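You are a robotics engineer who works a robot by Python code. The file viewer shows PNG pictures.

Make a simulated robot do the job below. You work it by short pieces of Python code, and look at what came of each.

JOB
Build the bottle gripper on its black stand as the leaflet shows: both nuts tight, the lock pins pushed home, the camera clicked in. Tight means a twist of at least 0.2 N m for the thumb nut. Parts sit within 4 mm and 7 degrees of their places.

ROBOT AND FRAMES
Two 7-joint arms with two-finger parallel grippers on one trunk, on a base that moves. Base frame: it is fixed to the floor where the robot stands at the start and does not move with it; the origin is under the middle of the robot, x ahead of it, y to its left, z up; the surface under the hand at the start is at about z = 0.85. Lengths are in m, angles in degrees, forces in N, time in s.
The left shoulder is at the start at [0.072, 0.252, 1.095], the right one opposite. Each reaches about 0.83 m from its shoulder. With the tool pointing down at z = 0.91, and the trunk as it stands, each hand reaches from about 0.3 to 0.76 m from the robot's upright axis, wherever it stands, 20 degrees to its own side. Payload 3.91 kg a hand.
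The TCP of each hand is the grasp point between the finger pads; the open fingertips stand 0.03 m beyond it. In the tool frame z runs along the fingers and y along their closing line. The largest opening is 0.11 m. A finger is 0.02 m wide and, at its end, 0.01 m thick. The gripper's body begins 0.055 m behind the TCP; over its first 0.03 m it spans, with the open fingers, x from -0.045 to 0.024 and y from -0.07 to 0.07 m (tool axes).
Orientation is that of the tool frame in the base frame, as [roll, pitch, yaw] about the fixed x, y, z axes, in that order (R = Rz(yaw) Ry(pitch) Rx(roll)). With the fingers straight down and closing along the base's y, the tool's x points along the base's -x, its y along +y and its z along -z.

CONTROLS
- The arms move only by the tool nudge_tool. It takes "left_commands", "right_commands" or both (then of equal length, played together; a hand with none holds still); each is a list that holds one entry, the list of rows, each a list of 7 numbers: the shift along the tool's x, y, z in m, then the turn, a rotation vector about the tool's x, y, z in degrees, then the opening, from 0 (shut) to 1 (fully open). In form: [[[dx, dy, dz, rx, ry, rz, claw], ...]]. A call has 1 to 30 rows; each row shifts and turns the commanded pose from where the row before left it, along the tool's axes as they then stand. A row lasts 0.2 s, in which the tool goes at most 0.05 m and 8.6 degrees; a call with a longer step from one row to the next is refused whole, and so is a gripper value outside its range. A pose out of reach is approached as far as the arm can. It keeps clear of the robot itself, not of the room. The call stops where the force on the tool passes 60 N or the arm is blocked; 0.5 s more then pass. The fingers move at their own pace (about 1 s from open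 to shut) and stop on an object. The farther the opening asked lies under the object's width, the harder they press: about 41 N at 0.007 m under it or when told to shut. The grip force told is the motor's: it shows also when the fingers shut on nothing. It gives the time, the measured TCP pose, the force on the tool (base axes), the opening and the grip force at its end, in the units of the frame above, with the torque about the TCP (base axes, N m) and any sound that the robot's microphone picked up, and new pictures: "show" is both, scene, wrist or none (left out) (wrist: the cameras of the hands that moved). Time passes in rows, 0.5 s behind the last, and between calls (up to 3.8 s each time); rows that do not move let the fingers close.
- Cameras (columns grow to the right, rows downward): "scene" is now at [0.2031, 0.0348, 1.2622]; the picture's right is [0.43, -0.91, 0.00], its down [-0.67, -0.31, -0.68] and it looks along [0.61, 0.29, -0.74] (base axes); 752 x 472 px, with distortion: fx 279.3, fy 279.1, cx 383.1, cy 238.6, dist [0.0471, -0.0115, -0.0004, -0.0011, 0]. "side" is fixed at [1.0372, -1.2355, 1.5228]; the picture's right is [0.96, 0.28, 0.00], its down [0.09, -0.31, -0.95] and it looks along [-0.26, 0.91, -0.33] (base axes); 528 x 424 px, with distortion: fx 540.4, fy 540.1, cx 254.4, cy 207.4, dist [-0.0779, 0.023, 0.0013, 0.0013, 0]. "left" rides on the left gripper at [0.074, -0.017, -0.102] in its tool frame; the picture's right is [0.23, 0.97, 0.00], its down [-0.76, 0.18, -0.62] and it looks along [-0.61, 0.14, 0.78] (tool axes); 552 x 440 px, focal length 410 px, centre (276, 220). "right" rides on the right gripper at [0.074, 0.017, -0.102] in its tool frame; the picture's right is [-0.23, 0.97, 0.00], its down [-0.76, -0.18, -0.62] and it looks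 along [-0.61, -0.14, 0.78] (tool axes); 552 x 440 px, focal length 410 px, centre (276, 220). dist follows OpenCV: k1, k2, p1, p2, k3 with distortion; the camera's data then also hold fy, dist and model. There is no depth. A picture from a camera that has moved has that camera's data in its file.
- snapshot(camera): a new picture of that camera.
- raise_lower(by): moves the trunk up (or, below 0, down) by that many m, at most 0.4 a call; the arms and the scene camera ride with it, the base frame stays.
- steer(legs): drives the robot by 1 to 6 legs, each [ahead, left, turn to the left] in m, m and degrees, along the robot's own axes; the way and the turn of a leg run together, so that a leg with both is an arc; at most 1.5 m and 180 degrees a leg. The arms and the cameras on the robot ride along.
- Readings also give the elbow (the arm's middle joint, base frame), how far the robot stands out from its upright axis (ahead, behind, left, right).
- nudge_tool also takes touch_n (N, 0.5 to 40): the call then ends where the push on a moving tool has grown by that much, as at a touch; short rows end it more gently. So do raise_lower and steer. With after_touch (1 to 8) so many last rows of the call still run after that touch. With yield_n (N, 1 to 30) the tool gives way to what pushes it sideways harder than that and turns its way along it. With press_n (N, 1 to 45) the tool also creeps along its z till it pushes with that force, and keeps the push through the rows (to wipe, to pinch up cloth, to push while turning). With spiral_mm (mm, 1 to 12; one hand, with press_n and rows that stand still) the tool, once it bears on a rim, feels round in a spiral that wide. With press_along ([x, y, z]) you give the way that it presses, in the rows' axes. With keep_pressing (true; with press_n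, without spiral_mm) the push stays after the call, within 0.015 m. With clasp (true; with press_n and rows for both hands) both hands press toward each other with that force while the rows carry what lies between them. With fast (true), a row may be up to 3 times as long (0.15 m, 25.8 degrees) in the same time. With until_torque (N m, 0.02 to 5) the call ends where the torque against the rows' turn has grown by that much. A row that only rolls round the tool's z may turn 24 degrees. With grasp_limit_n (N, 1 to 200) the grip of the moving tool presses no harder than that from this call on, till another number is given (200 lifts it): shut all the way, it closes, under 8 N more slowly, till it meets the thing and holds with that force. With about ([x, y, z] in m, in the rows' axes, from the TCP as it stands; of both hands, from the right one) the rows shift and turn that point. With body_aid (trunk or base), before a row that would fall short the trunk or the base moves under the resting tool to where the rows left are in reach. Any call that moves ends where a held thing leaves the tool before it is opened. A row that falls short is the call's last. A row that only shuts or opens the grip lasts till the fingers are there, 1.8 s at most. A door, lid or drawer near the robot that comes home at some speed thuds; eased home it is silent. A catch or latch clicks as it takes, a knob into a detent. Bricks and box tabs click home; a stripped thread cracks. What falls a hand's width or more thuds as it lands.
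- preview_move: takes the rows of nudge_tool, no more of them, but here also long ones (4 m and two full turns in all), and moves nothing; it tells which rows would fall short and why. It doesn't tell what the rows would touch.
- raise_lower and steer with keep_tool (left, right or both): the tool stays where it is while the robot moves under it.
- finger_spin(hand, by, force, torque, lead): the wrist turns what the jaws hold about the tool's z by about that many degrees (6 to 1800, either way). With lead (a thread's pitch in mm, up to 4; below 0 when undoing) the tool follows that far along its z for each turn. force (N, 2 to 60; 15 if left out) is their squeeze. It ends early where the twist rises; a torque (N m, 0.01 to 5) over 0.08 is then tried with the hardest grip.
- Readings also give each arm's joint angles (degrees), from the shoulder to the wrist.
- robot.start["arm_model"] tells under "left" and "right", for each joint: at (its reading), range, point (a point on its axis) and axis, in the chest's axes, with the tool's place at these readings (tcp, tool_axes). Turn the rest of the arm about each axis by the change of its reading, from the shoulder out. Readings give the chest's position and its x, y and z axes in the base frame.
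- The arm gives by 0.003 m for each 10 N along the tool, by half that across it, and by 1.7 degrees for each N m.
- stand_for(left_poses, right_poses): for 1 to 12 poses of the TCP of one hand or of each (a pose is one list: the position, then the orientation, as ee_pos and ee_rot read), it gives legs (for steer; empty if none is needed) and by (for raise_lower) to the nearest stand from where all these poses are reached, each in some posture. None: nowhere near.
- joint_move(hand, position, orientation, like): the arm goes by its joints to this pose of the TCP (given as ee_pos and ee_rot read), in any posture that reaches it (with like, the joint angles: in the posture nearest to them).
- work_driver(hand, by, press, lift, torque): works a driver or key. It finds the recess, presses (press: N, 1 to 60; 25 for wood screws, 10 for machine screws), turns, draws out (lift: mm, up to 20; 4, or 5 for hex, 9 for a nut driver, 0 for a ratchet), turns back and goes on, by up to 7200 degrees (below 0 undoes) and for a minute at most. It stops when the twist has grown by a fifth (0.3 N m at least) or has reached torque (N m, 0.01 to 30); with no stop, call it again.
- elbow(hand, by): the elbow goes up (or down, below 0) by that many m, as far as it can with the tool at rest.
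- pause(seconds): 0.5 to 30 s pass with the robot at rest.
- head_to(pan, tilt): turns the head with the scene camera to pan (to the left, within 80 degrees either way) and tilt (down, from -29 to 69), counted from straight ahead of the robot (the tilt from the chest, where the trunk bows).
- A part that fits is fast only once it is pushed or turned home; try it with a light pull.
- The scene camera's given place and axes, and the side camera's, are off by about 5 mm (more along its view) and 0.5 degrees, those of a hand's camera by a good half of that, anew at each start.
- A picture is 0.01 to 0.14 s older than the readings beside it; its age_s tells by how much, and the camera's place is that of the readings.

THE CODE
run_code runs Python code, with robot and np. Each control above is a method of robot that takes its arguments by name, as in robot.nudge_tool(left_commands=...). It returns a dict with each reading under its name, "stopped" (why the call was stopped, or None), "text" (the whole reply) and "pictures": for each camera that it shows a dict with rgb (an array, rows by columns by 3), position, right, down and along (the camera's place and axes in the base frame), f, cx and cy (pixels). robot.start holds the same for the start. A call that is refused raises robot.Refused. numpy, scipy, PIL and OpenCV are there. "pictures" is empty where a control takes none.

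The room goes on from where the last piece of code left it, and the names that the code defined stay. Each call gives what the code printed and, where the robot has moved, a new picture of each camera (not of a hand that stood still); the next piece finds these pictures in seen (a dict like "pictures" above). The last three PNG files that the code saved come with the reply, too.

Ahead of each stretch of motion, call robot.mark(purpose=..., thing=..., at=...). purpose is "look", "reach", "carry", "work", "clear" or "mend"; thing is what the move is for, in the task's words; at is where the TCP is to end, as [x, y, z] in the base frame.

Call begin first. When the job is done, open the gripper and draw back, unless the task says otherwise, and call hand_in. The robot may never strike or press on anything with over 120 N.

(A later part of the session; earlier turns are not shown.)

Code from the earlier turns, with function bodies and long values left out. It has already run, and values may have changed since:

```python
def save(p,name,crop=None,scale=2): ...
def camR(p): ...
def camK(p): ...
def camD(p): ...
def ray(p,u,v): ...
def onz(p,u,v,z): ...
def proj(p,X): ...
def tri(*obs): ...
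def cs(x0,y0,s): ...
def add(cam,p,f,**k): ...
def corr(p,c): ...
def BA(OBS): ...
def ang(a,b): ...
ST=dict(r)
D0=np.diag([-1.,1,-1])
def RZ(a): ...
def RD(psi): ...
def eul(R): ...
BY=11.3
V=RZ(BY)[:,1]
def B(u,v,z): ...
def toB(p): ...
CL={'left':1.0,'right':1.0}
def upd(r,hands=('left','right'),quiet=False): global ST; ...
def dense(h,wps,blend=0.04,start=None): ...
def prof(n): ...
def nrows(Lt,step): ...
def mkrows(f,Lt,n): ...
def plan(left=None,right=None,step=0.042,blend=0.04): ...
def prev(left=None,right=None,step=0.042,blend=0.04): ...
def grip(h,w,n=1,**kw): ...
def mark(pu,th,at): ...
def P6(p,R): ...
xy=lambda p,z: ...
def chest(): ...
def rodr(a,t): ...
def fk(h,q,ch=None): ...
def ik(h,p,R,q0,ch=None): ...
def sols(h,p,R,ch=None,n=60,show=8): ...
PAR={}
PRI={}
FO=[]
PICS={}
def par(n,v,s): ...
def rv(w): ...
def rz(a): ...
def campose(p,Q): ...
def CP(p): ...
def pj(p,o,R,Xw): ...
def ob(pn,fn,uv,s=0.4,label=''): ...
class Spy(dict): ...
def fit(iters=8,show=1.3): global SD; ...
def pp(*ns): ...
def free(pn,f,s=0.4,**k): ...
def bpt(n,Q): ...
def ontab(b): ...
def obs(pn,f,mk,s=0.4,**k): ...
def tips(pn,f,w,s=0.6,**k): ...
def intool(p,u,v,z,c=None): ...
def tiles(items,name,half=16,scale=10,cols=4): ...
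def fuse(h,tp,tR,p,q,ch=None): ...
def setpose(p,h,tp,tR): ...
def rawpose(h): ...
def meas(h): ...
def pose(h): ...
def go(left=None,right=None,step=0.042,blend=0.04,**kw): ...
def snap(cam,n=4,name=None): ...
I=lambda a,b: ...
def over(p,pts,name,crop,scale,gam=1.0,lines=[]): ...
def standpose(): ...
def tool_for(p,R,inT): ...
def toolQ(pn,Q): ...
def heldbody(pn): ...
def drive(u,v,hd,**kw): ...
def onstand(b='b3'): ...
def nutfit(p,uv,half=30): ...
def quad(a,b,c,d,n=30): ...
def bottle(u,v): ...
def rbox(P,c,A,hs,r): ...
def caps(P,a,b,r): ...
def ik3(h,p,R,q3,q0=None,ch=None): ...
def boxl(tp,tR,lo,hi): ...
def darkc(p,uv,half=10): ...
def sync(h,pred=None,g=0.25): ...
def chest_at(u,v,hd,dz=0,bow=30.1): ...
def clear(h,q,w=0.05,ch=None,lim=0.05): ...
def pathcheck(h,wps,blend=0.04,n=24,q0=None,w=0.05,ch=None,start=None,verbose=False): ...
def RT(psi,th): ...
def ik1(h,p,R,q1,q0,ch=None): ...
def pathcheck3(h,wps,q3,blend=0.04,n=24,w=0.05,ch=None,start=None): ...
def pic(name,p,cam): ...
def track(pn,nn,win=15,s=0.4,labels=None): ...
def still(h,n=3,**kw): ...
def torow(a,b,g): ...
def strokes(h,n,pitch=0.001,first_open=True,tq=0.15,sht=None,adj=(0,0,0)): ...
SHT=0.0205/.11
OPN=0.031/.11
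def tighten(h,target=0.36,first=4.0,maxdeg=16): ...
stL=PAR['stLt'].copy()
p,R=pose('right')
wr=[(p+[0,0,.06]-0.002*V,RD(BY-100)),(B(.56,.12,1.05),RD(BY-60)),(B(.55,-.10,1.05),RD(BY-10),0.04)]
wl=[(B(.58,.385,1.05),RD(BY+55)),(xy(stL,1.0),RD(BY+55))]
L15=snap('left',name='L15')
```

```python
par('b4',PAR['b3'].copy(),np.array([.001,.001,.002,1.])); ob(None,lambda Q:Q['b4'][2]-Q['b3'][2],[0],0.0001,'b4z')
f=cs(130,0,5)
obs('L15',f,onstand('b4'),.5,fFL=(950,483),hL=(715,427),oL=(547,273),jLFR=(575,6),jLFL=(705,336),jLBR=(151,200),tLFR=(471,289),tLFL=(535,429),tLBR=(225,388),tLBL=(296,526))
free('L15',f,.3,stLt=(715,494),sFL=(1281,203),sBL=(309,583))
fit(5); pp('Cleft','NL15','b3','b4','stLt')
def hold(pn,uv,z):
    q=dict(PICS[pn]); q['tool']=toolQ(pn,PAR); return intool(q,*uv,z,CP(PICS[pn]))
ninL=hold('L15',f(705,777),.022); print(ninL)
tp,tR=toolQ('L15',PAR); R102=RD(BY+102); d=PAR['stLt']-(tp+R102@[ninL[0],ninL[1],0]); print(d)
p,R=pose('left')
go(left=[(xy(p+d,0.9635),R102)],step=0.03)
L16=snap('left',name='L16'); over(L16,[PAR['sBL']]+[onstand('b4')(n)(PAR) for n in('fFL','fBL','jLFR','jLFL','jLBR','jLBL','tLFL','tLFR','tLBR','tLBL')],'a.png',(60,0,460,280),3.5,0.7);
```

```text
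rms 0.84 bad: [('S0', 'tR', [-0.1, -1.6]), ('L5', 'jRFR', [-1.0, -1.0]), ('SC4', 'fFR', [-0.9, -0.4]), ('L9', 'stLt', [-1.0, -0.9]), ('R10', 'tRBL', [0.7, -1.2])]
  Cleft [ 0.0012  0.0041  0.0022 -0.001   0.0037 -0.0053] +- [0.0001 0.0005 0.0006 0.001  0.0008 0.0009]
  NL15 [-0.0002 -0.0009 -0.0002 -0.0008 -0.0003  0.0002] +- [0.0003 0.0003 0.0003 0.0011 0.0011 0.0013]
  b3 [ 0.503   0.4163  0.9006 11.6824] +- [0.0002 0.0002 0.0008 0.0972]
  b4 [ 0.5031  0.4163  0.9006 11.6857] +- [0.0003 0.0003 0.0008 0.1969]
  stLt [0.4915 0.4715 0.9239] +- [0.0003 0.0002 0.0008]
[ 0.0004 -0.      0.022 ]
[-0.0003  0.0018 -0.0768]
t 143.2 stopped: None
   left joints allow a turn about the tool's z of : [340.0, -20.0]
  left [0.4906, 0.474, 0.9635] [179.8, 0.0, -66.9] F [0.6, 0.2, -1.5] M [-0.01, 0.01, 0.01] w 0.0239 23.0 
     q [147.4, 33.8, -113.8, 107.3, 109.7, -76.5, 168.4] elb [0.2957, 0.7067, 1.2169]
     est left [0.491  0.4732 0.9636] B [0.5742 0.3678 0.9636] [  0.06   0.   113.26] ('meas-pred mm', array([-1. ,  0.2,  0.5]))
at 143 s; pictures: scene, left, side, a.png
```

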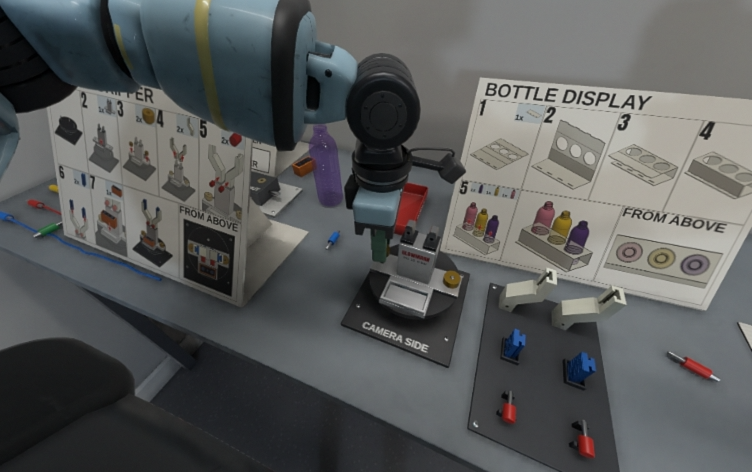

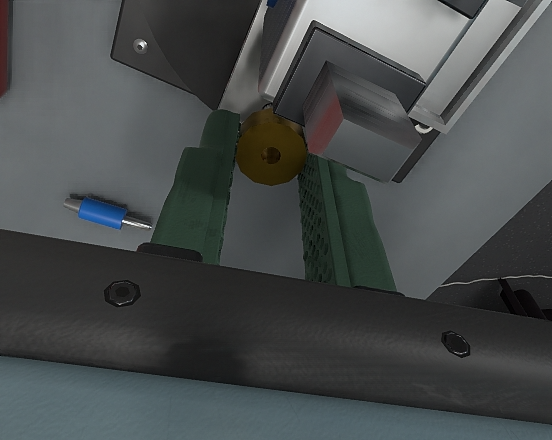

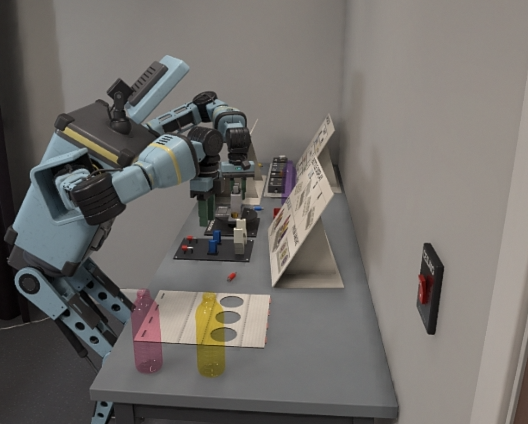

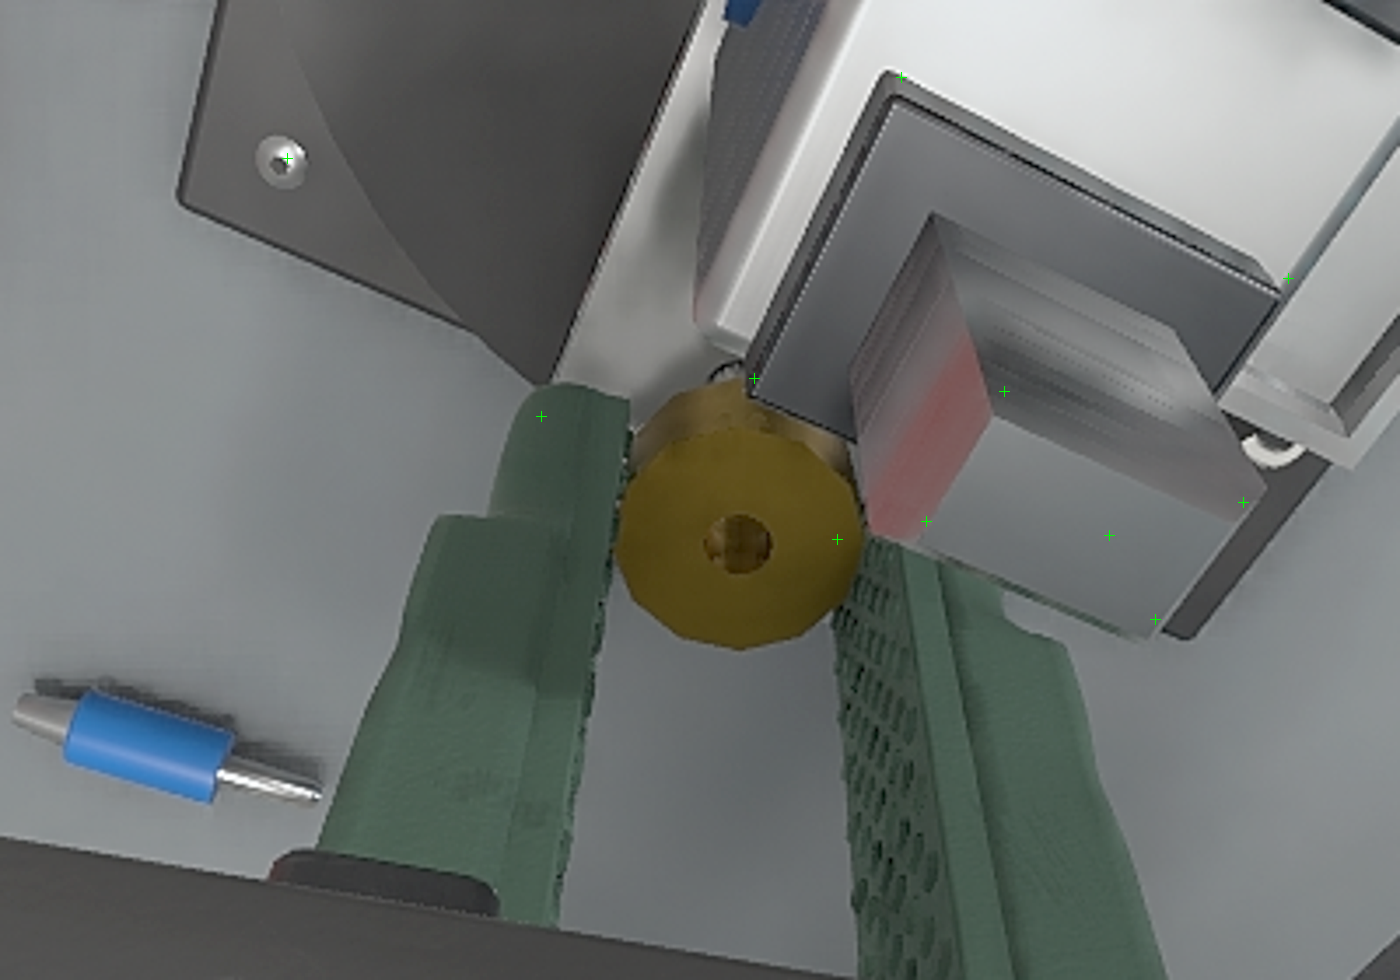

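```python
f=cs(60,0,3.5)
obs('L16',f,onstand('b4'),.5,jLBR=(893,95),jLFR=(1282,297),jLBL=(748,396),tLBR=(992,413),tLBL=(915,541),tLFR=(1233,522),tLFL=(1147,637))
free('L16',f,.3,sBL=(281,163))
fit(5); pp('Cleft','NL16','stLt'); ninL=hold('L16',f(739,544),.022)
tp,tR=toolQ('L16',PAR); d=PAR['stLt']-(tp+tR@[ninL[0],ninL[1],0.0368]); print(d)
p,R=pose('left')
if np.linalg.norm(d[:2])>0.0004: go(left=[(p+[d[0],d[1],-.0015],R)],step=0.003)
r=still('left',5,press_n=6,spiral_mm=2.5)
L17=snap('left',name='L17')
```

```text
rms 0.84 bad: [('S0', 'tR', [-0.1, -1.6]), ('L5', 'jRFR', [-1.0, -1.0]), ('L9', 'stLt', [-1.1, -0.8]), ('R10', 'tRBL', [0.8, -1.2])]
  Cleft [ 0.0012  0.004   0.0022 -0.0011  0.0037 -0.0053] +- [0.0001 0.0005 0.0006 0.001  0.0008 0.0009]
  NL16 [ 0.0001 -0.0008 -0.0004 -0.0001 -0.0005 -0.0001] +- [0.0003 0.0003 0.0003 0.001  0.0012 0.0012]
  stLt [0.4915 0.4716 0.924 ] +- [0.0002 0.0002 0.0008]
[ 0.001  -0.0005 -0.0028]
t 143.6 stopped: None
   left joints allow a turn about the tool's z of : [340.0, -20.0]
  left [0.4925, 0.4742, 0.9615] [179.8, 0.0, -66.9] F [-0.5, 0.6, -1.2] M [0.0, 0.02, -0.02] w 0.0239 23.4 
     q [147.2, 33.7, -113.8, 107.0, 109.6, -76.4, 168.2] elb [0.2961, 0.7036, 1.21]
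     est left [0.4922 0.473  0.9621] B [0.5753 0.3674 0.9621] [  0.09   0.01 113.22] ('meas-pred mm', array([ 0.3,  1. , -0.1]))
t 150.2 stopped: stopped in row 5 (left hand): it sank and bears again, or is held from two sides; the commanded pose is now the measured one
   left_mean force : [-0.1, 0.38, 4.45]
   right_mean force : [0.0, -0.05, -0.02]
   left joints allow a turn about the tool's z of : [340.0, 0.0]
   the left tool went since the first touch : [0.0002, -0.0003, -0.0003]
   stopped in row 5 (left hand) : it sank and bears again, or is held from two sides; the commanded pose is now the measured one
  left [0.4918, 0.4724, 0.9486] [179.7, 0.5, -66.4] F [-3.7, 0.4, 0.7] M [0.04, 0.08, -0.01] w 0.0239 23.5 
     q [145.4, 33.4, -113.8, 107.2, 107.9, -76.0, 169.5] elb [0.3008, 0.7039, 1.2063]
     est left [0.4914 0.4726 0.9495] B [0.5745 0.3671 0.9495] [  0.24  -0.44 113.6 ]
at 150 s; pictures: scene, left, side
```

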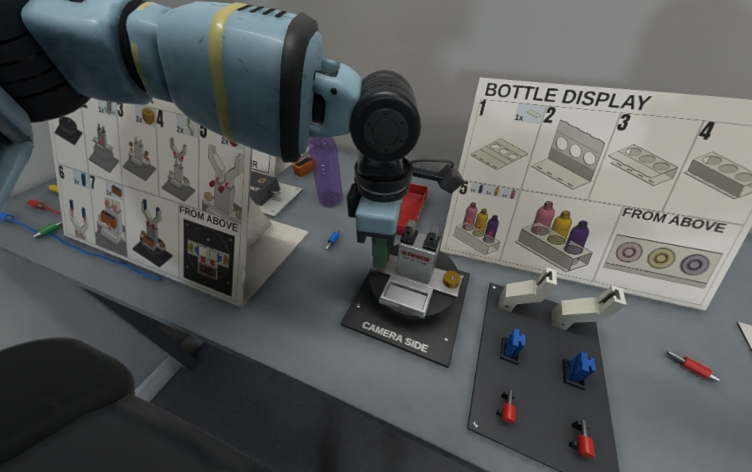

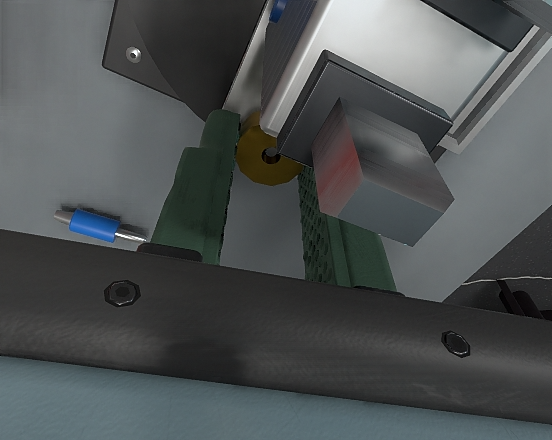

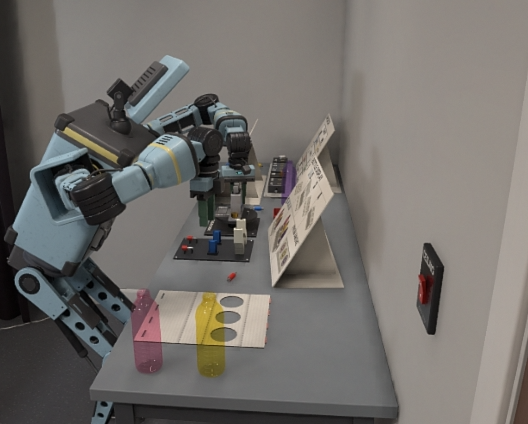

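```python
mark('work','second thumb nut',xy(stL,0.9445))
AXL=np.array([0.4913,0.4724,0.9490]); p,R=pose('left')
rows=[torow((p,R),(AXL,RD(BY+96)),0.0)]+[[0,0,.00015,0,0,18,0.0]]*2
r=upd(robot.nudge_tool(left_commands=[rows],until_torque=0.15),['left']); sync('left',(AXL-[0,0,.0003],RD(BY+60)))
TL2=[(snap('left'),271,153)]
def strokesL(n,z):
    rows=[]
    for i in range(n): rows+=[[0,0,0,0,0,0,OPN]]+[[0,0,0,0,0,-20.5,OPN] for k in range(2)]+[[0,0,0,0,0,0,SHT]]+[[0,0,.00005,0,0,20.5,SHT] for k in range(2)]+[[0,0,0,0,0,0,SHT]]
    p,R=pose('left'); m=meas('left')[0]; e=(xy(AXL,z)-m)*[.3,.3,.6]; e=np.clip(e,-.001,.001); rows[1][:3]=[float(x) for x in R.T@e]
    r=upd(robot.nudge_tool(left_commands=[rows],until_torque=0.16,grasp_limit_n=200),['left']); CL['left']=SHT; sync('left'); return r
zt=0.9485
for i in range(3):
    if r['stopped']: break
    zt-=.0007; r=strokesL(4,zt); TL2.append((snap('left'),271,153))
    if np.linalg.norm(r['left_ft_force'])>10: break
tiles(TL2,'a.png',half=45,scale=4,cols=4)
```

```text
t 151.2 stopped: None
   left joints allow a turn about the tool's z of : [300.0, -60.0]
  left [0.4922, 0.4725, 0.9484] [179.9, 0.1, -108.4] F [-3.7, 1.4, 0.9] M [0.02, 0.14, 0.02] w 0.0239 23.9 
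     q [142.7, 34.5, -110.3, 107.4, 105.7, -78.2, 128.4] elb [0.303, 0.7092, 1.1936]
     est left [0.4915 0.4724 0.9488] B [0.5745 0.367  0.9488] [ 0.03 -0.02 71.38] ('meas-pred mm', array([0.7, 0.2, 0.4]))
t 160.2 stopped: None
   left joints allow a turn about the tool's z of : [300.0, -60.0]
  left [0.4919, 0.471, 0.9456] [179.9, -0.2, -108.5] F [-3.1, -0.8, 0.1] M [-0.01, 0.08, 0.04] w 0.0227 11.3 
     q [141.8, 34.7, -109.4, 107.5, 105.2, -78.5, 128.6] elb [0.3034, 0.7104, 1.1906]
     est left [0.4918 0.4715 0.946 ] B [0.5746 0.3659 0.946 ] [ 0.1   0.19 71.51] 
t 169.4 stopped: None
   left joints allow a turn about the tool's z of : [300.0, -60.0]
  left [0.4928, 0.4713, 0.9467] [-179.9, -0.2, -108.7] F [-0.5, 1.5, 1.2] M [-0.02, 0.0, 0.01] w 0.0227 14.2 
     q [141.7, 35.0, -109.3, 107.7, 104.9, -78.4, 128.4] elb [0.3024, 0.7121, 1.1875]
     est left [0.4922 0.4717 0.9464] B [0.5751 0.3661 0.9464] [-0.17  0.18 71.31] 
t 178.6 stopped: None
   left joints allow a turn about the tool's z of : [300.0, -60.0]
  left [0.4919, 0.4725, 0.945] [-180.0, -0.1, -108.7] F [-1.1, 2.5, 2.1] M [0.09, 0.01, 0.02] w 0.0241 20.0 
     q [142.0, 34.7, -109.7, 107.5, 105.2, -78.4, 128.2] elb [0.302, 0.7121, 1.1907]
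     est left [0.4919 0.473  0.9457] B [0.5751 0.3675 0.9457] [ 0.08  0.06 71.26]
at 179 s; pictures: scene, left, side, a.png
```

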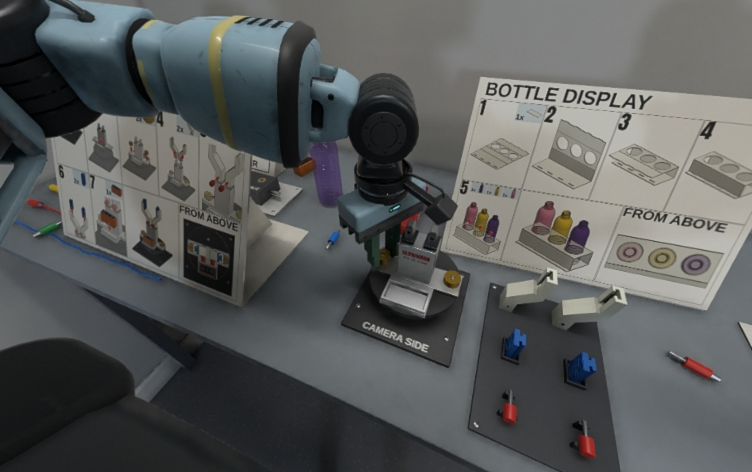

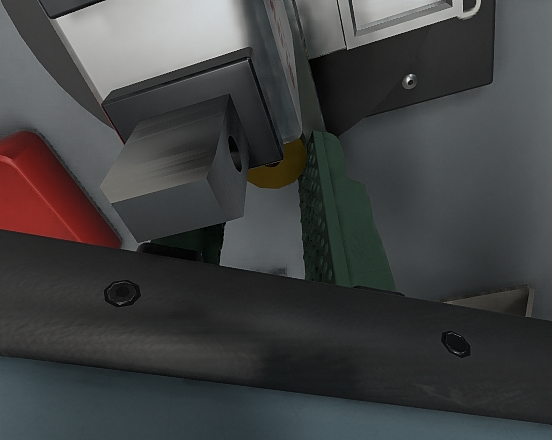

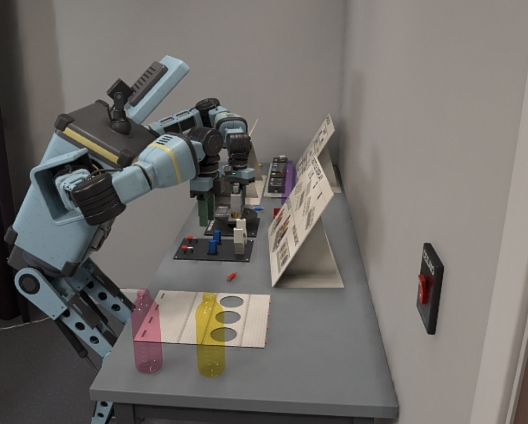

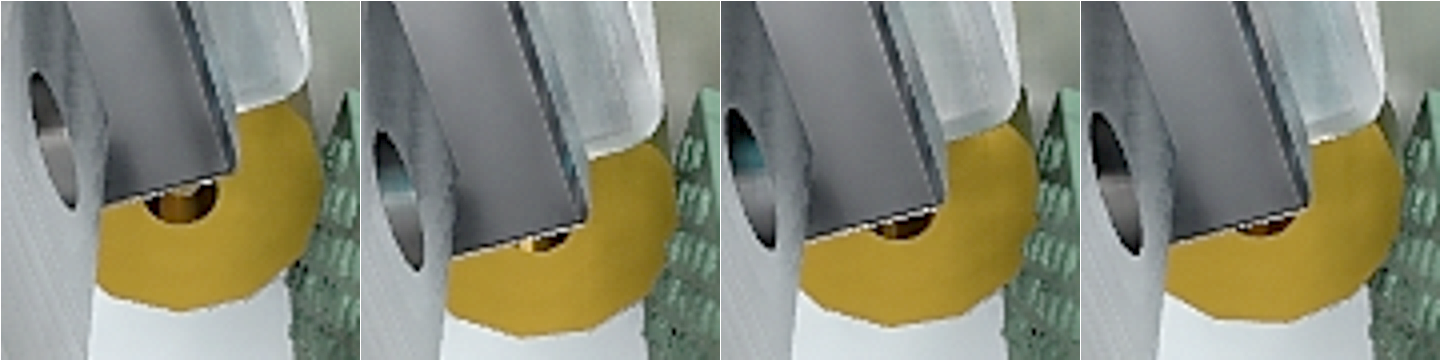

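```python
AXL=np.array([0.4917,0.4724,0.9490])
for i in range(6):
    zt=max(0.9445,zt-.0006); r=strokesL(4,zt); TL2.append((snap('left'),271,153))
    if r['stopped'] or np.linalg.norm(r['left_ft_force'])>10: break
tiles(TL2,'a.png',half=45,scale=4,cols=4)
```

```text
t 187.7 stopped: None
   left joints allow a turn about the tool's z of : [300.0, -60.0]
  left [0.4912, 0.4724, 0.9447] [-179.9, -0.1, -108.6] F [0.3, 0.6, -0.9] M [0.05, 0.01, 0.06] w 0.0236 19.4 
     q [142.1, 34.8, -109.9, 107.7, 105.1, -78.0, 128.5] elb [0.302, 0.7121, 1.1907]
     est left [0.4916 0.4728 0.9452] B [0.5747 0.3673 0.9452] [-0.08  0.1  71.41] 
t 196.8 stopped: None
   left joints allow a turn about the tool's z of : [300.0, -60.0]
  left [0.4915, 0.4719, 0.945] [179.9, 0.0, -108.8] F [-0.1, -1.3, 2.2] M [0.01, 0.04, 0.01] w 0.0237 15.8 
     q [141.9, 34.6, -110.0, 107.7, 104.9, -78.0, 128.4] elb [0.3038, 0.7103, 1.1914]
     est left [0.4916 0.472  0.9449] B [0.5746 0.3665 0.9449] [-0.   -0.03 71.2 ] 
t 206.0 stopped: None
   left joints allow a turn about the tool's z of : [300.0, -60.0]
  left [0.4922, 0.4705, 0.9426] [-180.0, 0.0, -108.7] F [0.2, -0.2, 0.0] M [-0.02, 0.0, 0.01] w 0.0241 20.4 
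     q [141.7, 34.8, -110.0, 107.8, 104.7, -77.9, 128.5] elb [0.3044, 0.7085, 1.1894]
     est left [0.4921 0.472  0.9424] B [0.575  0.3665 0.9424] [-0.07  0.   71.28] 
t 215.5 stopped: None
   left joints allow a turn about the tool's z of : [300.0, -60.0]
  left [0.4922, 0.4707, 0.9423] [-179.6, 0.0, -108.6] F [-0.2, -0.3, 0.0] M [-0.01, 0.03, 0.0] w 0.0227 11.7 
     q [141.4, 35.0, -109.5, 108.0, 104.3, -78.1, 128.8] elb [0.3027, 0.7115, 1.189]
     est left [0.492  0.4721 0.9422] B [0.575  0.3665 0.9422] [-0.33 -0.02 71.37] 
t 225.1 stopped: None
   left joints allow a turn about the tool's z of : [300.0, -60.0]
  left [0.4922, 0.4727, 0.9446] [-179.9, 0.1, -108.6] F [0.4, 0.3, 2.5] M [0.03, 0.03, -0.02] w 0.0238 19.6 
     q [141.1, 35.0, -109.2, 107.7, 104.3, -78.6, 128.7] elb [0.3023, 0.7119, 1.1889]
     est left [0.4923 0.473  0.9445] B [0.5755 0.3673 0.9445] [-0.08 -0.1  71.42] 
t 232.5 stopped: stopped in row 22 (left hand): the torque grew by the amount asked; the commanded pose is now the measured one
   left joints allow a turn about the tool's z of : [300.0, -40.0]
   stopped in row 22 (left hand) : the torque grew by the amount asked; the commanded pose is now the measured one
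  left [0.4923, 0.473, 0.9438] [-180.0, -0.3, -106.1] F [-0.3, 0.4, 0.2] M [0.03, -0.02, 0.01] w 0.031 0.0 
     q [141.1, 35.1, -109.1, 107.6, 104.6, -78.5, 131.0] elb [0.305, 0.7104, 1.1861]
     est left [0.4921 0.4731 0.9437] B [0.5753 0.3675 0.9437] [-0.01  0.3  73.96]
at 232 s; pictures: scene, left, side, a.png
```

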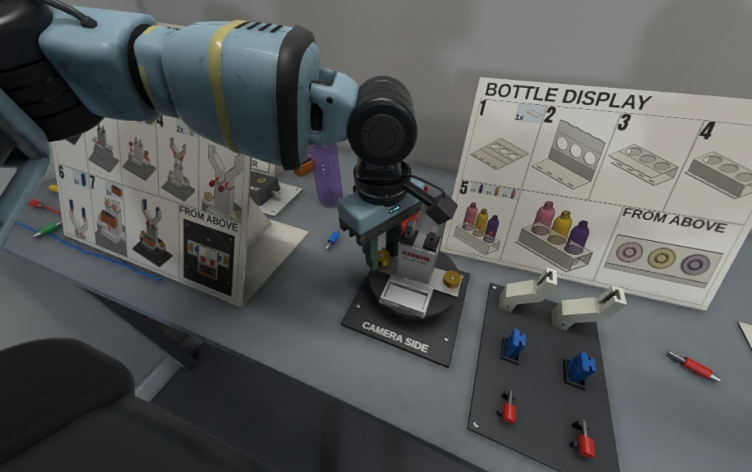

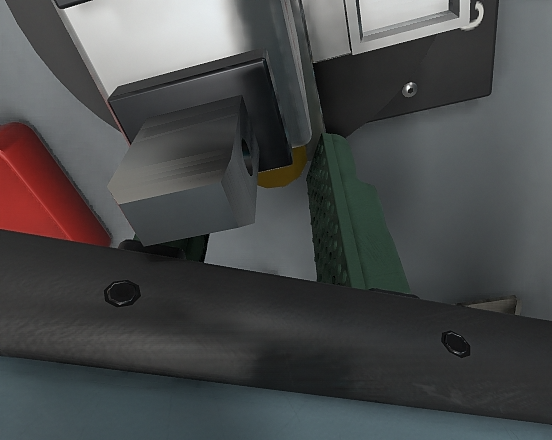

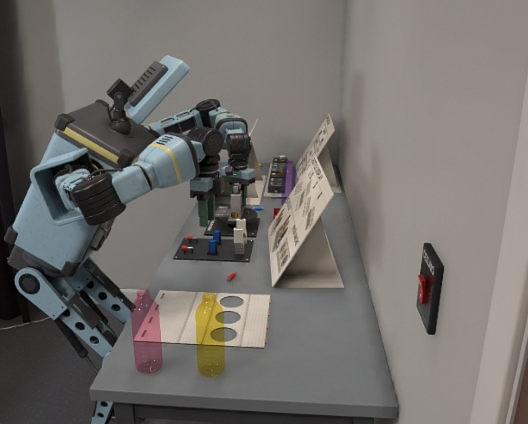

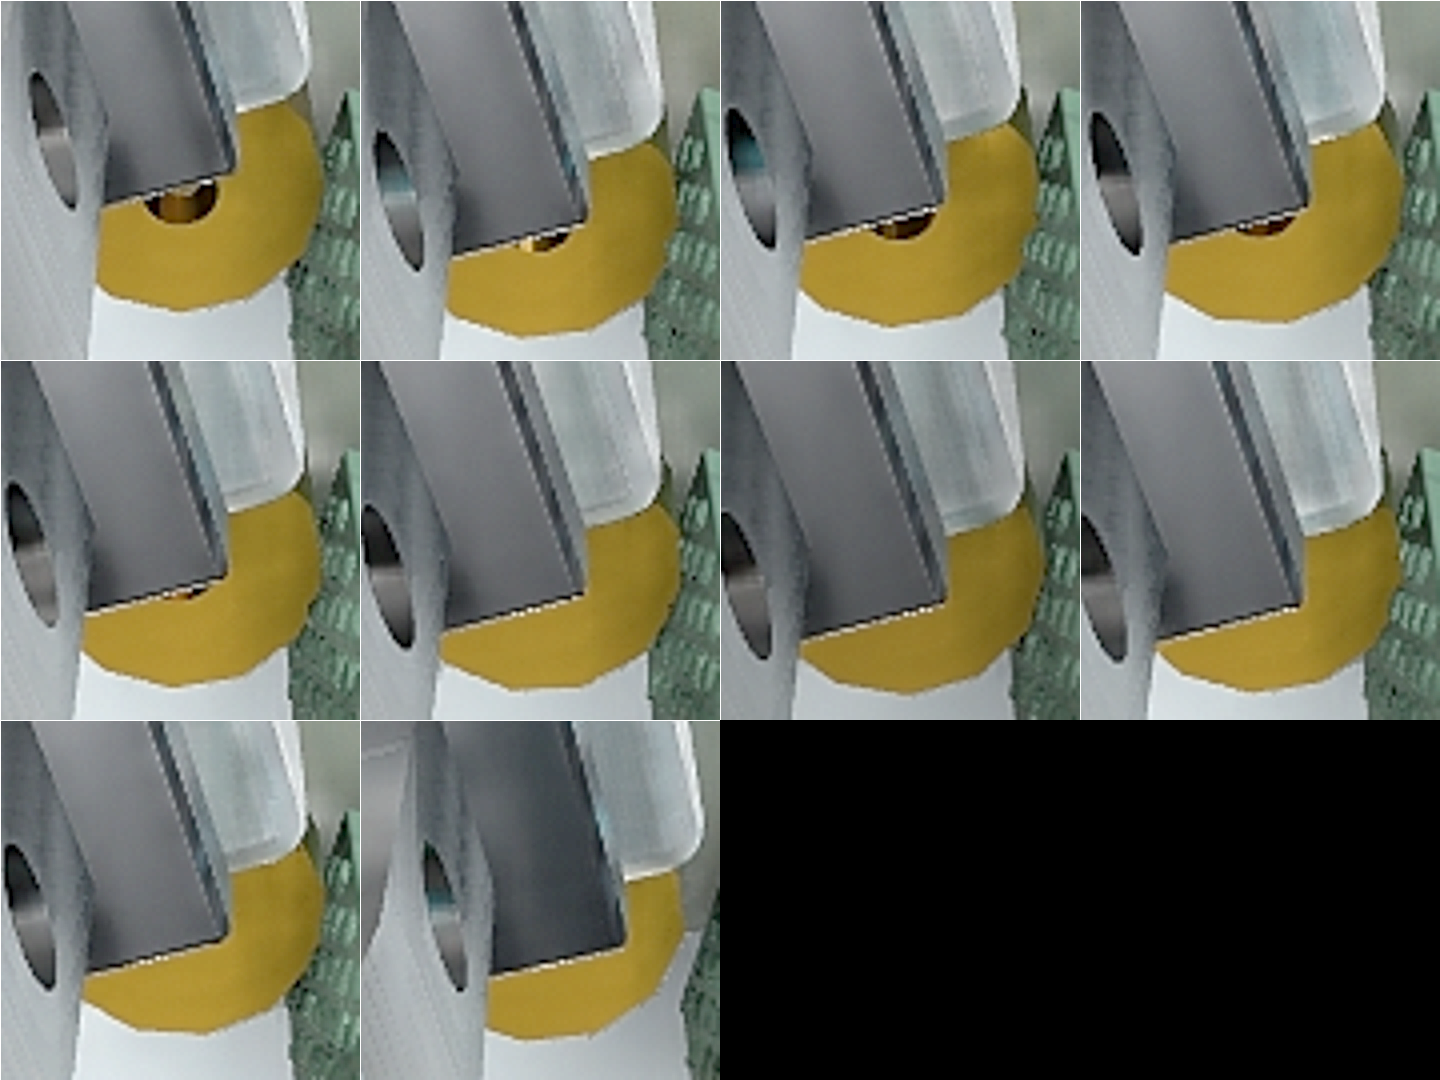

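```python
p,R=pose('left')
rows=[torow((p,R),(xy(AXL,.9438),RD(BY+68)),OPN),[0,0,0,0,0,-22,OPN],[0,0,0,0,0,0,0.0]]
r=upd(robot.nudge_tool(left_commands=[rows]),['left']); CL['left']=0
r=upd(robot.nudge_tool(left_commands=[[[0,0,0,0,0,3,0.0]]*6+[[0,0,0,0,0,0,0.0]]],until_torque=float(np.clip(0.28-r['left_moment'][2],.12,.45))),['left']); sync('left')
room=eul(pose('left')[1]@D0)[2]-BY-60; print('room',room)
if r['stopped'] and room>4: print(tighten('left',maxdeg=room))
```

```text
t 233.7 stopped: None
   left joints allow a turn about the tool's z of : [330.0, -30.0]
  left [0.4921, 0.4725, 0.9437] [179.7, 0.1, -78.6] F [2.7, 1.1, 0.4] M [0.04, 0.16, 0.07] w 0.0233 41.1 
     q [141.9, 34.5, -110.2, 107.5, 105.1, -78.1, 158.6] elb [0.3061, 0.7079, 1.1907]
t 234.8 stopped: stopped in row 3 (left hand): the torque grew by the amount asked; the commanded pose is now the measured one
   left joints allow a turn about the tool's z of : [320.0, -20.0]
   stopped in row 3 (left hand) : the torque grew by the amount asked; the commanded pose is now the measured one
  left [0.4917, 0.4722, 0.9439] [179.8, 0.1, -83.2] F [0.8, 1.0, 0.9] M [-0.03, 0.02, -0.09] w 0.0233 41.2 
     q [142.5, 34.4, -110.7, 107.5, 105.4, -77.7, 153.7] elb [0.3043, 0.711, 1.1922]
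     est left [0.4922 0.4724 0.9437] B [0.5752 0.3668 0.9437] [ 0.15 -0.19 96.79] 
room 25.485284085699448
t 235.4 stopped: None
   left joints allow a turn about the tool's z of : [320.0, -20.0]
  left [0.4917, 0.4722, 0.9439] [179.8, 0.2, -86.1] F [0.1, -0.5, 0.1] M [0.03, 0.01, 0.4] w 0.0233 41.2 
     q [142.1, 34.4, -110.3, 107.5, 105.2, -78.0, 151.0] elb [0.3052, 0.7102, 1.1903]
     est left [0.4915 0.4722 0.9436] B [0.5745 0.3668 0.9436] [ 0.18 -0.18 93.91] 
0.4
at 235 s; pictures: scene, left, side
```

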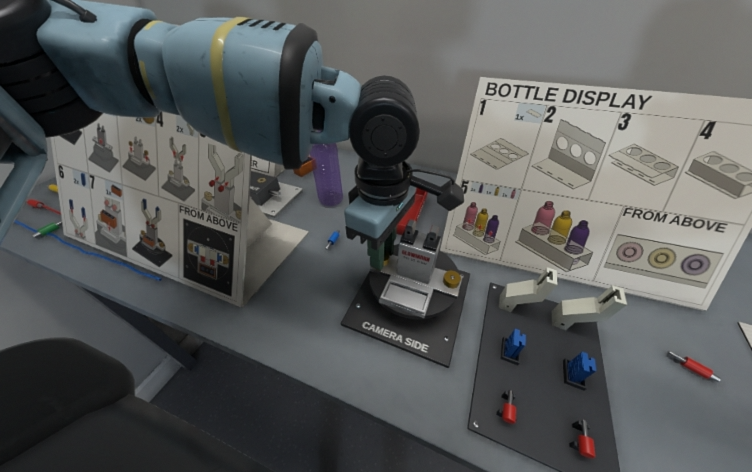

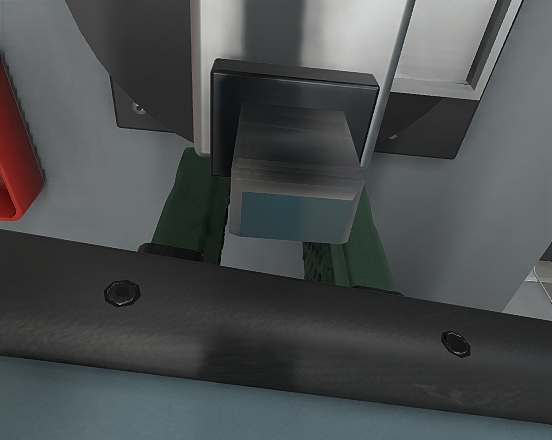

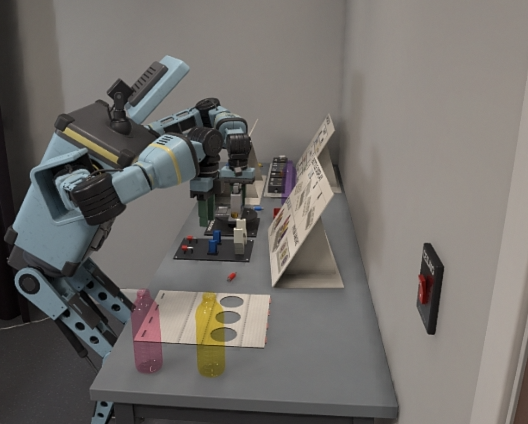

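```python
par('FM',[.0127,.0095,.011,.009,.035,-.04,-.027,.09,-.035,-.030,.0085],np.array([.002,.002,.002,.004,.01,.01,.01,.01,.01,.01,.003]))
def fpt(n,Q):
    dx,bw,hz,yr,h2,yo,yi,Hh,s0,s1,sx=Q['FM']; s={'F':-1,'B':1,'I':1,'O':-1}
    if n[0]=='b': return np.array([s[n[1]]*dx,s[n[2]]*bw,0])
    if n[0]=='h': return np.array([s[n[1]]*dx,0,hz])
    if n[0]=='r': return np.array([s[n[1]]*dx,yr,h2])
    if n[0]=='t': return np.array([s[n[1]]*dx,yi if n[2]=='I' else yo,Hh])
    if n[0]=='s': return np.array([s[n[1]]*sx,s1 if n[2]=='I' else s0,Hh])
par('PM',[.012,.008,.006,.0125,.0022],.003)
def ppt(n,Q):
    px,rx,y1,y2,rw=Q['PM']; s={'F':-1,'B':1,'I':1,'O':-1}
    return np.array([s[n[1]]*px,y2 if n[2]=='I' else y1,0]) if n[0]=='p' else np.array([s[n[1]]*rx,s[n[2]]*rw,0])
def body4(b,pt): return lambda n:(lambda Q:Q[b][:3]+rz(Q[b][3])@pt(n,Q))
for n,v in (('F1',B(.606,.16,.857)),('F2',B(.606,.082,.857)),('P1',B(.526,.143,.902)),('P2',B(.526,.064,.902))): par(n,[*v,11.5],np.array([.01,.01,.01,4]))
f=cs(110,0,5)
obs('L0',f,body4('F1',fpt),bFO=(723,928),bFI=(801,931),hF=(755,954),rF=(794,1014),rB=(789,1101),tFO=(555,1174),tFI=(622,1176),tBO=(559,1267),tBI=(621,1269))
obs('L0',f,body4('F2',fpt),bFO=(390,919),bFI=(469,922),hF=(416,944),rF=(442,999),rB=(451,1092),tFO=(167,1162),tFI=(228,1165),tBO=(183,1257),tBI=(243,1258))
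obs('L0',f,body4('P1',ppt),pFI=(741,710),pBI=(736,816),pFO=(706,708),pBO=(703,815),rFO=(665,726),rBO=(666,797))
obs('L0',f,body4('P2',ppt),pFI=(326,694),pBI=(339,805),pFO=(294,692),pBO=(307,803),rFO=(257,710),rBO=(266,785))
f=cs(130,0,6)
obs('L1',f,body4('F2',fpt),bFO=(440,503),bFI=(561,535),hF=(488,542),rF=(529,611),rB=(505,771),tFO=(101,709),tFI=(202,734),tBO=(88,889),tBI=(185,915),sFO=(141,753),sBO=(132,867),sFI=(178,762),sBI=(166,875))
obs('L1',f,body4('F1',fpt),bFO=(927,622),bFI=(1046,652),hF=(988,664),rF=(1043,739),rB=(997,886),tFO=(711,850),tFI=(809,875),tBO=(674,1019),tBI=(767,1042),sFO=(748,893),sBO=(721,999),sFI=(781,901),sBI=(754,1007))
obs('L1',f,body4('P1',ppt),pFI=(1127,186),pBI=(1073,376),pFO=(1079,174),pBO=(1026,365),rFO=(1014,190),rBO=(979,319),rFI=(1046,198),rBI=(1013,328))
obs('L1',f,body4('P2',ppt),pBI=(474,215),pBO=(426,205),pFI=(505,14),rFO=(389,15),rBO=(371,154),rFI=(424,23),rBI=(404,163))
f=cs(0,0,2.7)
obs('R6',f,body4('F1',fpt),.5,bFO=(1104,78),bFI=(1171,19),hF=(1143,62),rF=(1205,54),rB=(1271,139),tFO=(1088,319),tFI=(1145,270),tBO=(1166,400),tBI=(1221,359))
obs('R6',f,body4('F2',fpt),.5,bFO=(870,301),bFI=(922,254),hF=(897,296),rF=(932,304),rB=(1000,370))
obs('R6',f,body4('P2',ppt),.6,pFO=(626,154),pFI=(646,135),pBO=(707,232),pBI=(726,213),rFO=(621,196),rBO=(674,245))
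obs('SC8',cs(300,150,4),body4('F1',fpt),hF=(828,625)); obs('SC8',cs(300,150,4),body4('F2',fpt),hF=(1050,698))
ob(None,lambda Q:[Q['F1'][2]-Q['F2'][2],Q['P1'][2]-Q['P2'][2]],[0],0.0002,'samez')
fit(6); pp('FM','PM','F1','F2','P1','P2'); print([toB(PAR[n][:3]) for n in('F1','F2','P1','P2')])
def fingertop(F): FM=PAR['FM']; return PAR[F][:3]+rz(PAR[F][3])@[0,(FM[5]+FM[6])/2,FM[7]]
g=fingertop('F1'); print(toB(g)); p,R=pose('left')
for end in(-180,-90):
    w=[(p+[0,0,.10],RD(BY+80)),(B(.59,.28,1.06),RD(BY-0)),(xy(g,1.04),RD(BY-85)),(xy(g,1.0),RD(BY+end)),(xy(g,g[2]+.005),RD(BY+end))]
    prev(left=w)
SCq=snap('scene',8); save(SCq,'a.png',(350,200,650,470),5)
```

```text
rms 0.83 bad: [('S0', 'tR', [-0.1, -1.6]), ('L5', 'jRFR', [-1.0, -1.0]), ('SC4', 'fFR', [-0.9, -0.4]), ('L9', 'stLt', [-1.1, -0.8]), ('R10', 'tRBL', [0.7, -1.2])]
  FM [ 0.013   0.0094  0.0103  0.0082  0.0315 -0.0389 -0.0262  0.0896 -0.0336 -0.0291  0.0083] +- [0.0001 0.0001 0.0005 0.0002 0.0004 0.0002 0.0002 0.0004 0.0002 0.0002 0.0001]
  PM [0.0122 0.0082 0.0055 0.0118 0.0022] +- [0.0001 0.0001 0.0002 0.0002 0.0001]
  F1 [ 0.5655  0.2787  0.8587 11.321 ] +- [0.0005 0.0003 0.0011 0.2518]
  F2 [ 0.5809  0.2022  0.8586 11.2596] +- [0.0005 0.0003 0.0011 0.2694]
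  P1 [ 0.4907  0.2466  0.8988 11.6177] +- [0.0003 0.0002 0.001  0.4607]
  P2 [ 0.5064  0.1683  0.8988 10.6235] +- [0.0004 0.0003 0.001  0.3947]
[array([0.6091, 0.1625, 0.8587]), array([0.6092, 0.0845, 0.8586]), array([0.5295, 0.1457, 0.8988]), array([0.5295, 0.0658, 0.8988])]
[0.6091 0.1299 0.9483]
preview 30 every row is in reach
preview 30 every row is in reach
at 235 s; pictures: scene, side, a.png
```

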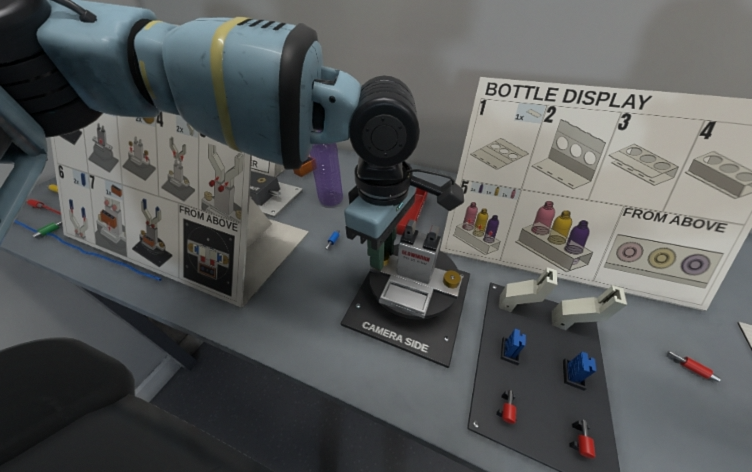

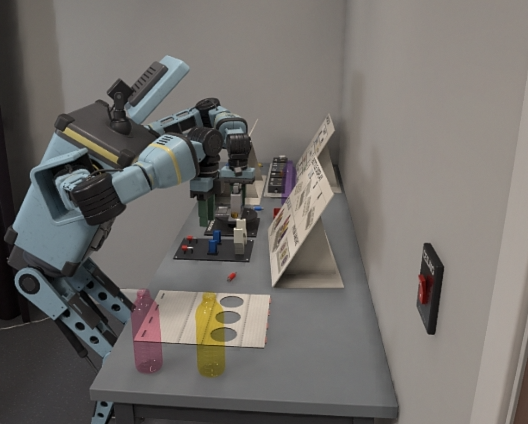

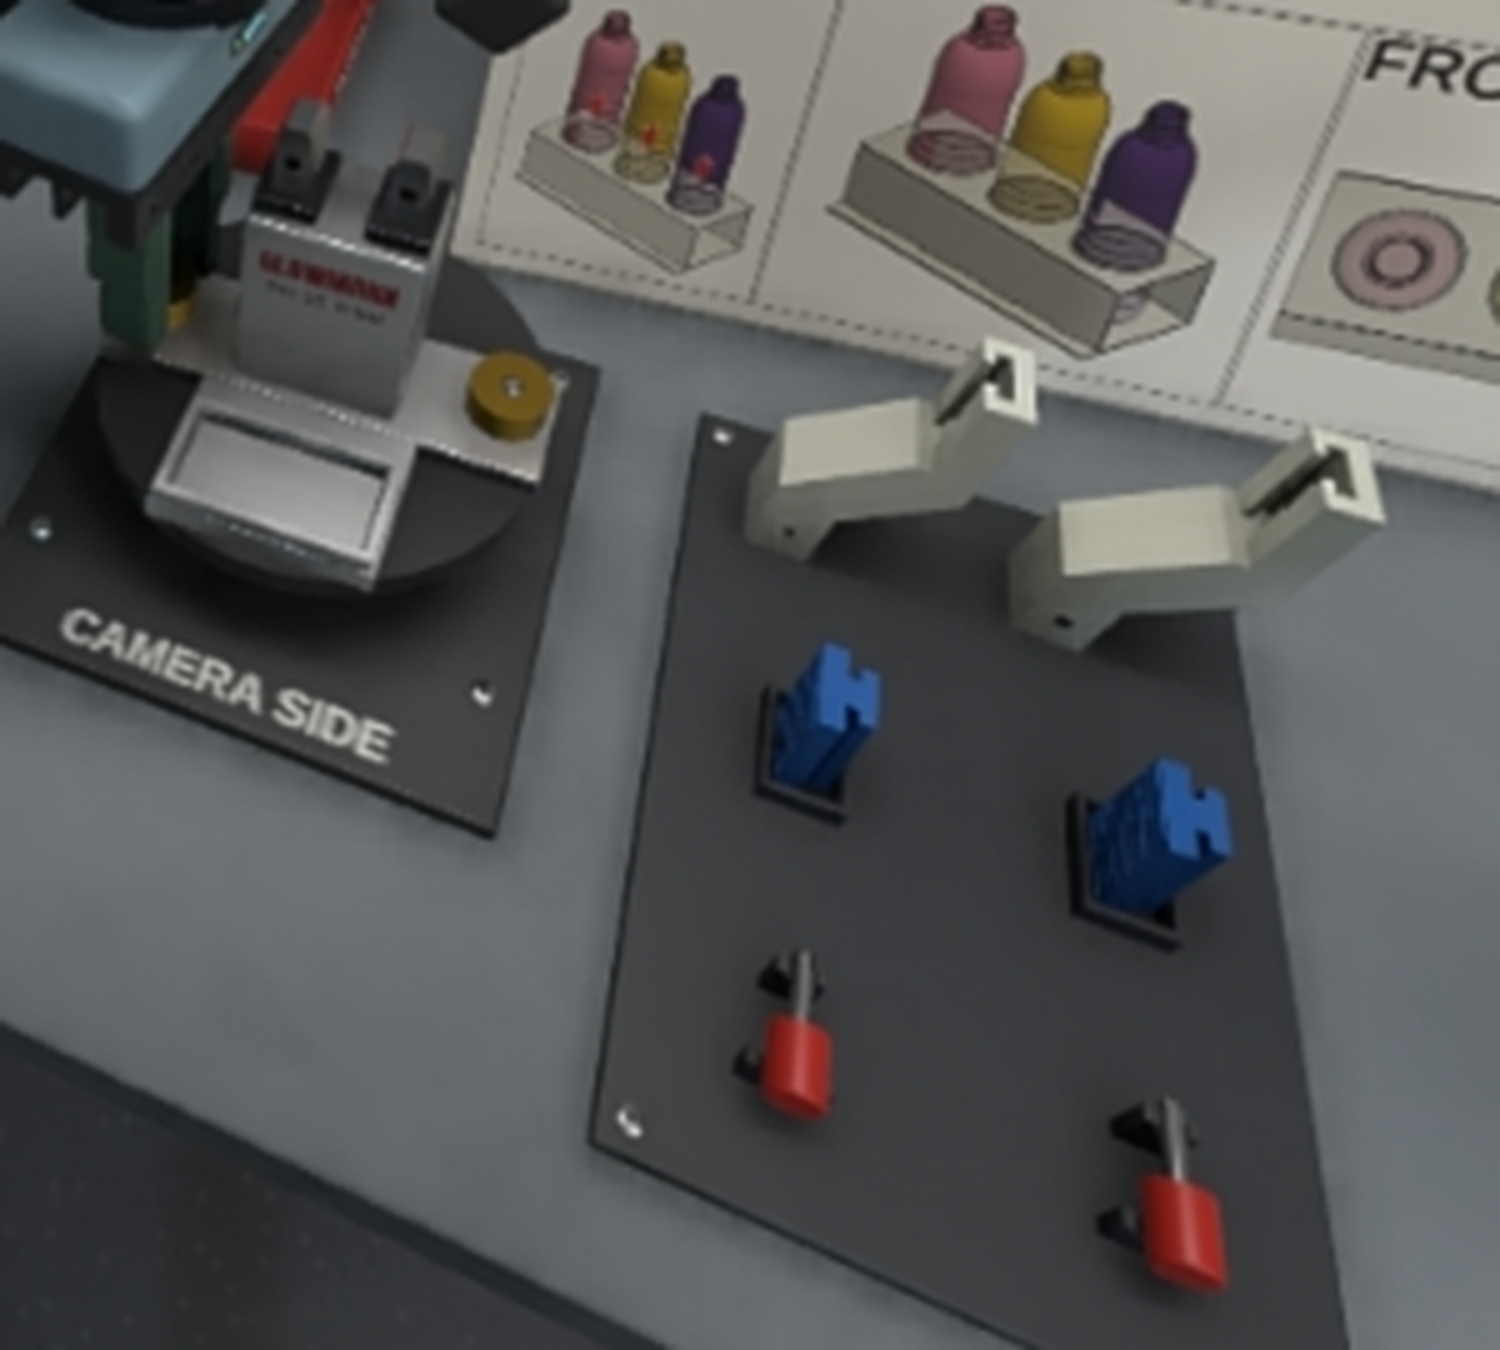

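```python
def go(left=None,right=None,step=0.042,blend=0.04,settle=0,**kw):
    pl=plan(left,right,step,blend); end={}
    for h in pl: pl[h]+=[[0.,0.,0.,0.,0.,0.,pl[h][-1][6]]]*settle
    n=len(list(pl.values())[0])
    for h,w in (('left',left),('right',right)):
        if w: f,Lt=dense(h,w,blend); end[h]=f(Lt)[:2]
    for i in range(0,n,30):
        r=robot.nudge_tool(**{h+'_commands':[v[i:i+30]] for h,v in pl.items()},**kw)
        for h,v in pl.items(): CL[h]=v[i:i+30][-1][6]
        upd(r,list(pl))
        if r['stopped']: break
    for h in pl: sync(h,None if r['stopped'] or 'press_n' in kw or 'yield_n' in kw else end[h])
    return r
def upd(r,hands=('left','right'),quiet=False):
    ST.update({k:v for k,v in r.items() if k!='pictures'})
    if quiet: return r
    print('t',r.get('time'),'stopped:',r.get('stopped'))
    for k in r:
        if k not in robot.start and 'joints allow' not in k and not k.startswith('stopped') and not(k.endswith('mean force') and k.split('_')[0] not in hands): print('  ',k,':',r[k])
    for h in hands: print(' ',h,r[h+'_ee_pos'],'F',r[h+'_ft_force'],'M',r[h+'_moment'],'w',r[h+'_grip_width'],r[h+'_finger_force'],'q',[round(x) for x in r[h+'_joint angles']])
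    return r
mark('clear','second thumb nut',xy(stL,1.05))
grip('left',0.032); sync('left'); p,R=pose('left'); g=fingertop('F1')
mark('reach','white finger',xy(g,g[2]+.005))
go(left=[(p+[0,0,.115]+.003*V,RD(BY+80)),(xy(g,1.055)+0.03*V,RD(BY+8)),(xy(g,0.995),RD(11.3))],blend=0.035,settle=2)
L18=snap('left',name='L18')
FN=['bFO','bFI','hF','rF','rB','tFO','tFI','tBO','tBI','sFO','sBO','sFI','sBI']
over(L18,[body4(F,fpt)(n)(PAR) for n in FN for F in('F1','F2')]+[PAR['kBL']],'a.png',(140,20,420,220),5);
```

```text
t 236.0 stopped: None
   left_mean force : [0.44, -0.03, 0.03]
  left [0.4918, 0.4721, 0.944] F [-0.2, 0.3, -0.4] M [0.0, 0.01, 0.01] w 0.0317 0.0 q [142, 34, -110, 108, 105, -78, 150]
     est left [0.4919 0.4724 0.9439] B [0.5749 0.3668 0.9439] [ 0.13 -0.2  92.89] 
t 240.0 stopped: None
   left_mean force : [0.19, -0.04, -0.07]
  left [0.5717, 0.2456, 0.9945] F [0.6, 0.5, -0.6] M [-0.02, 0.0, -0.02] w 0.0317 0.1 q [136, -6, -96, 66, 107, -90, 71]
     est left [0.5719 0.2466 0.9949] B [0.6091 0.1297 0.9949] [ 0.03  0.03 11.37] ('meas-pred mm', array([-0. , -0.8, -0.5]))
at 240 s; pictures: scene, left, side, a.png
```

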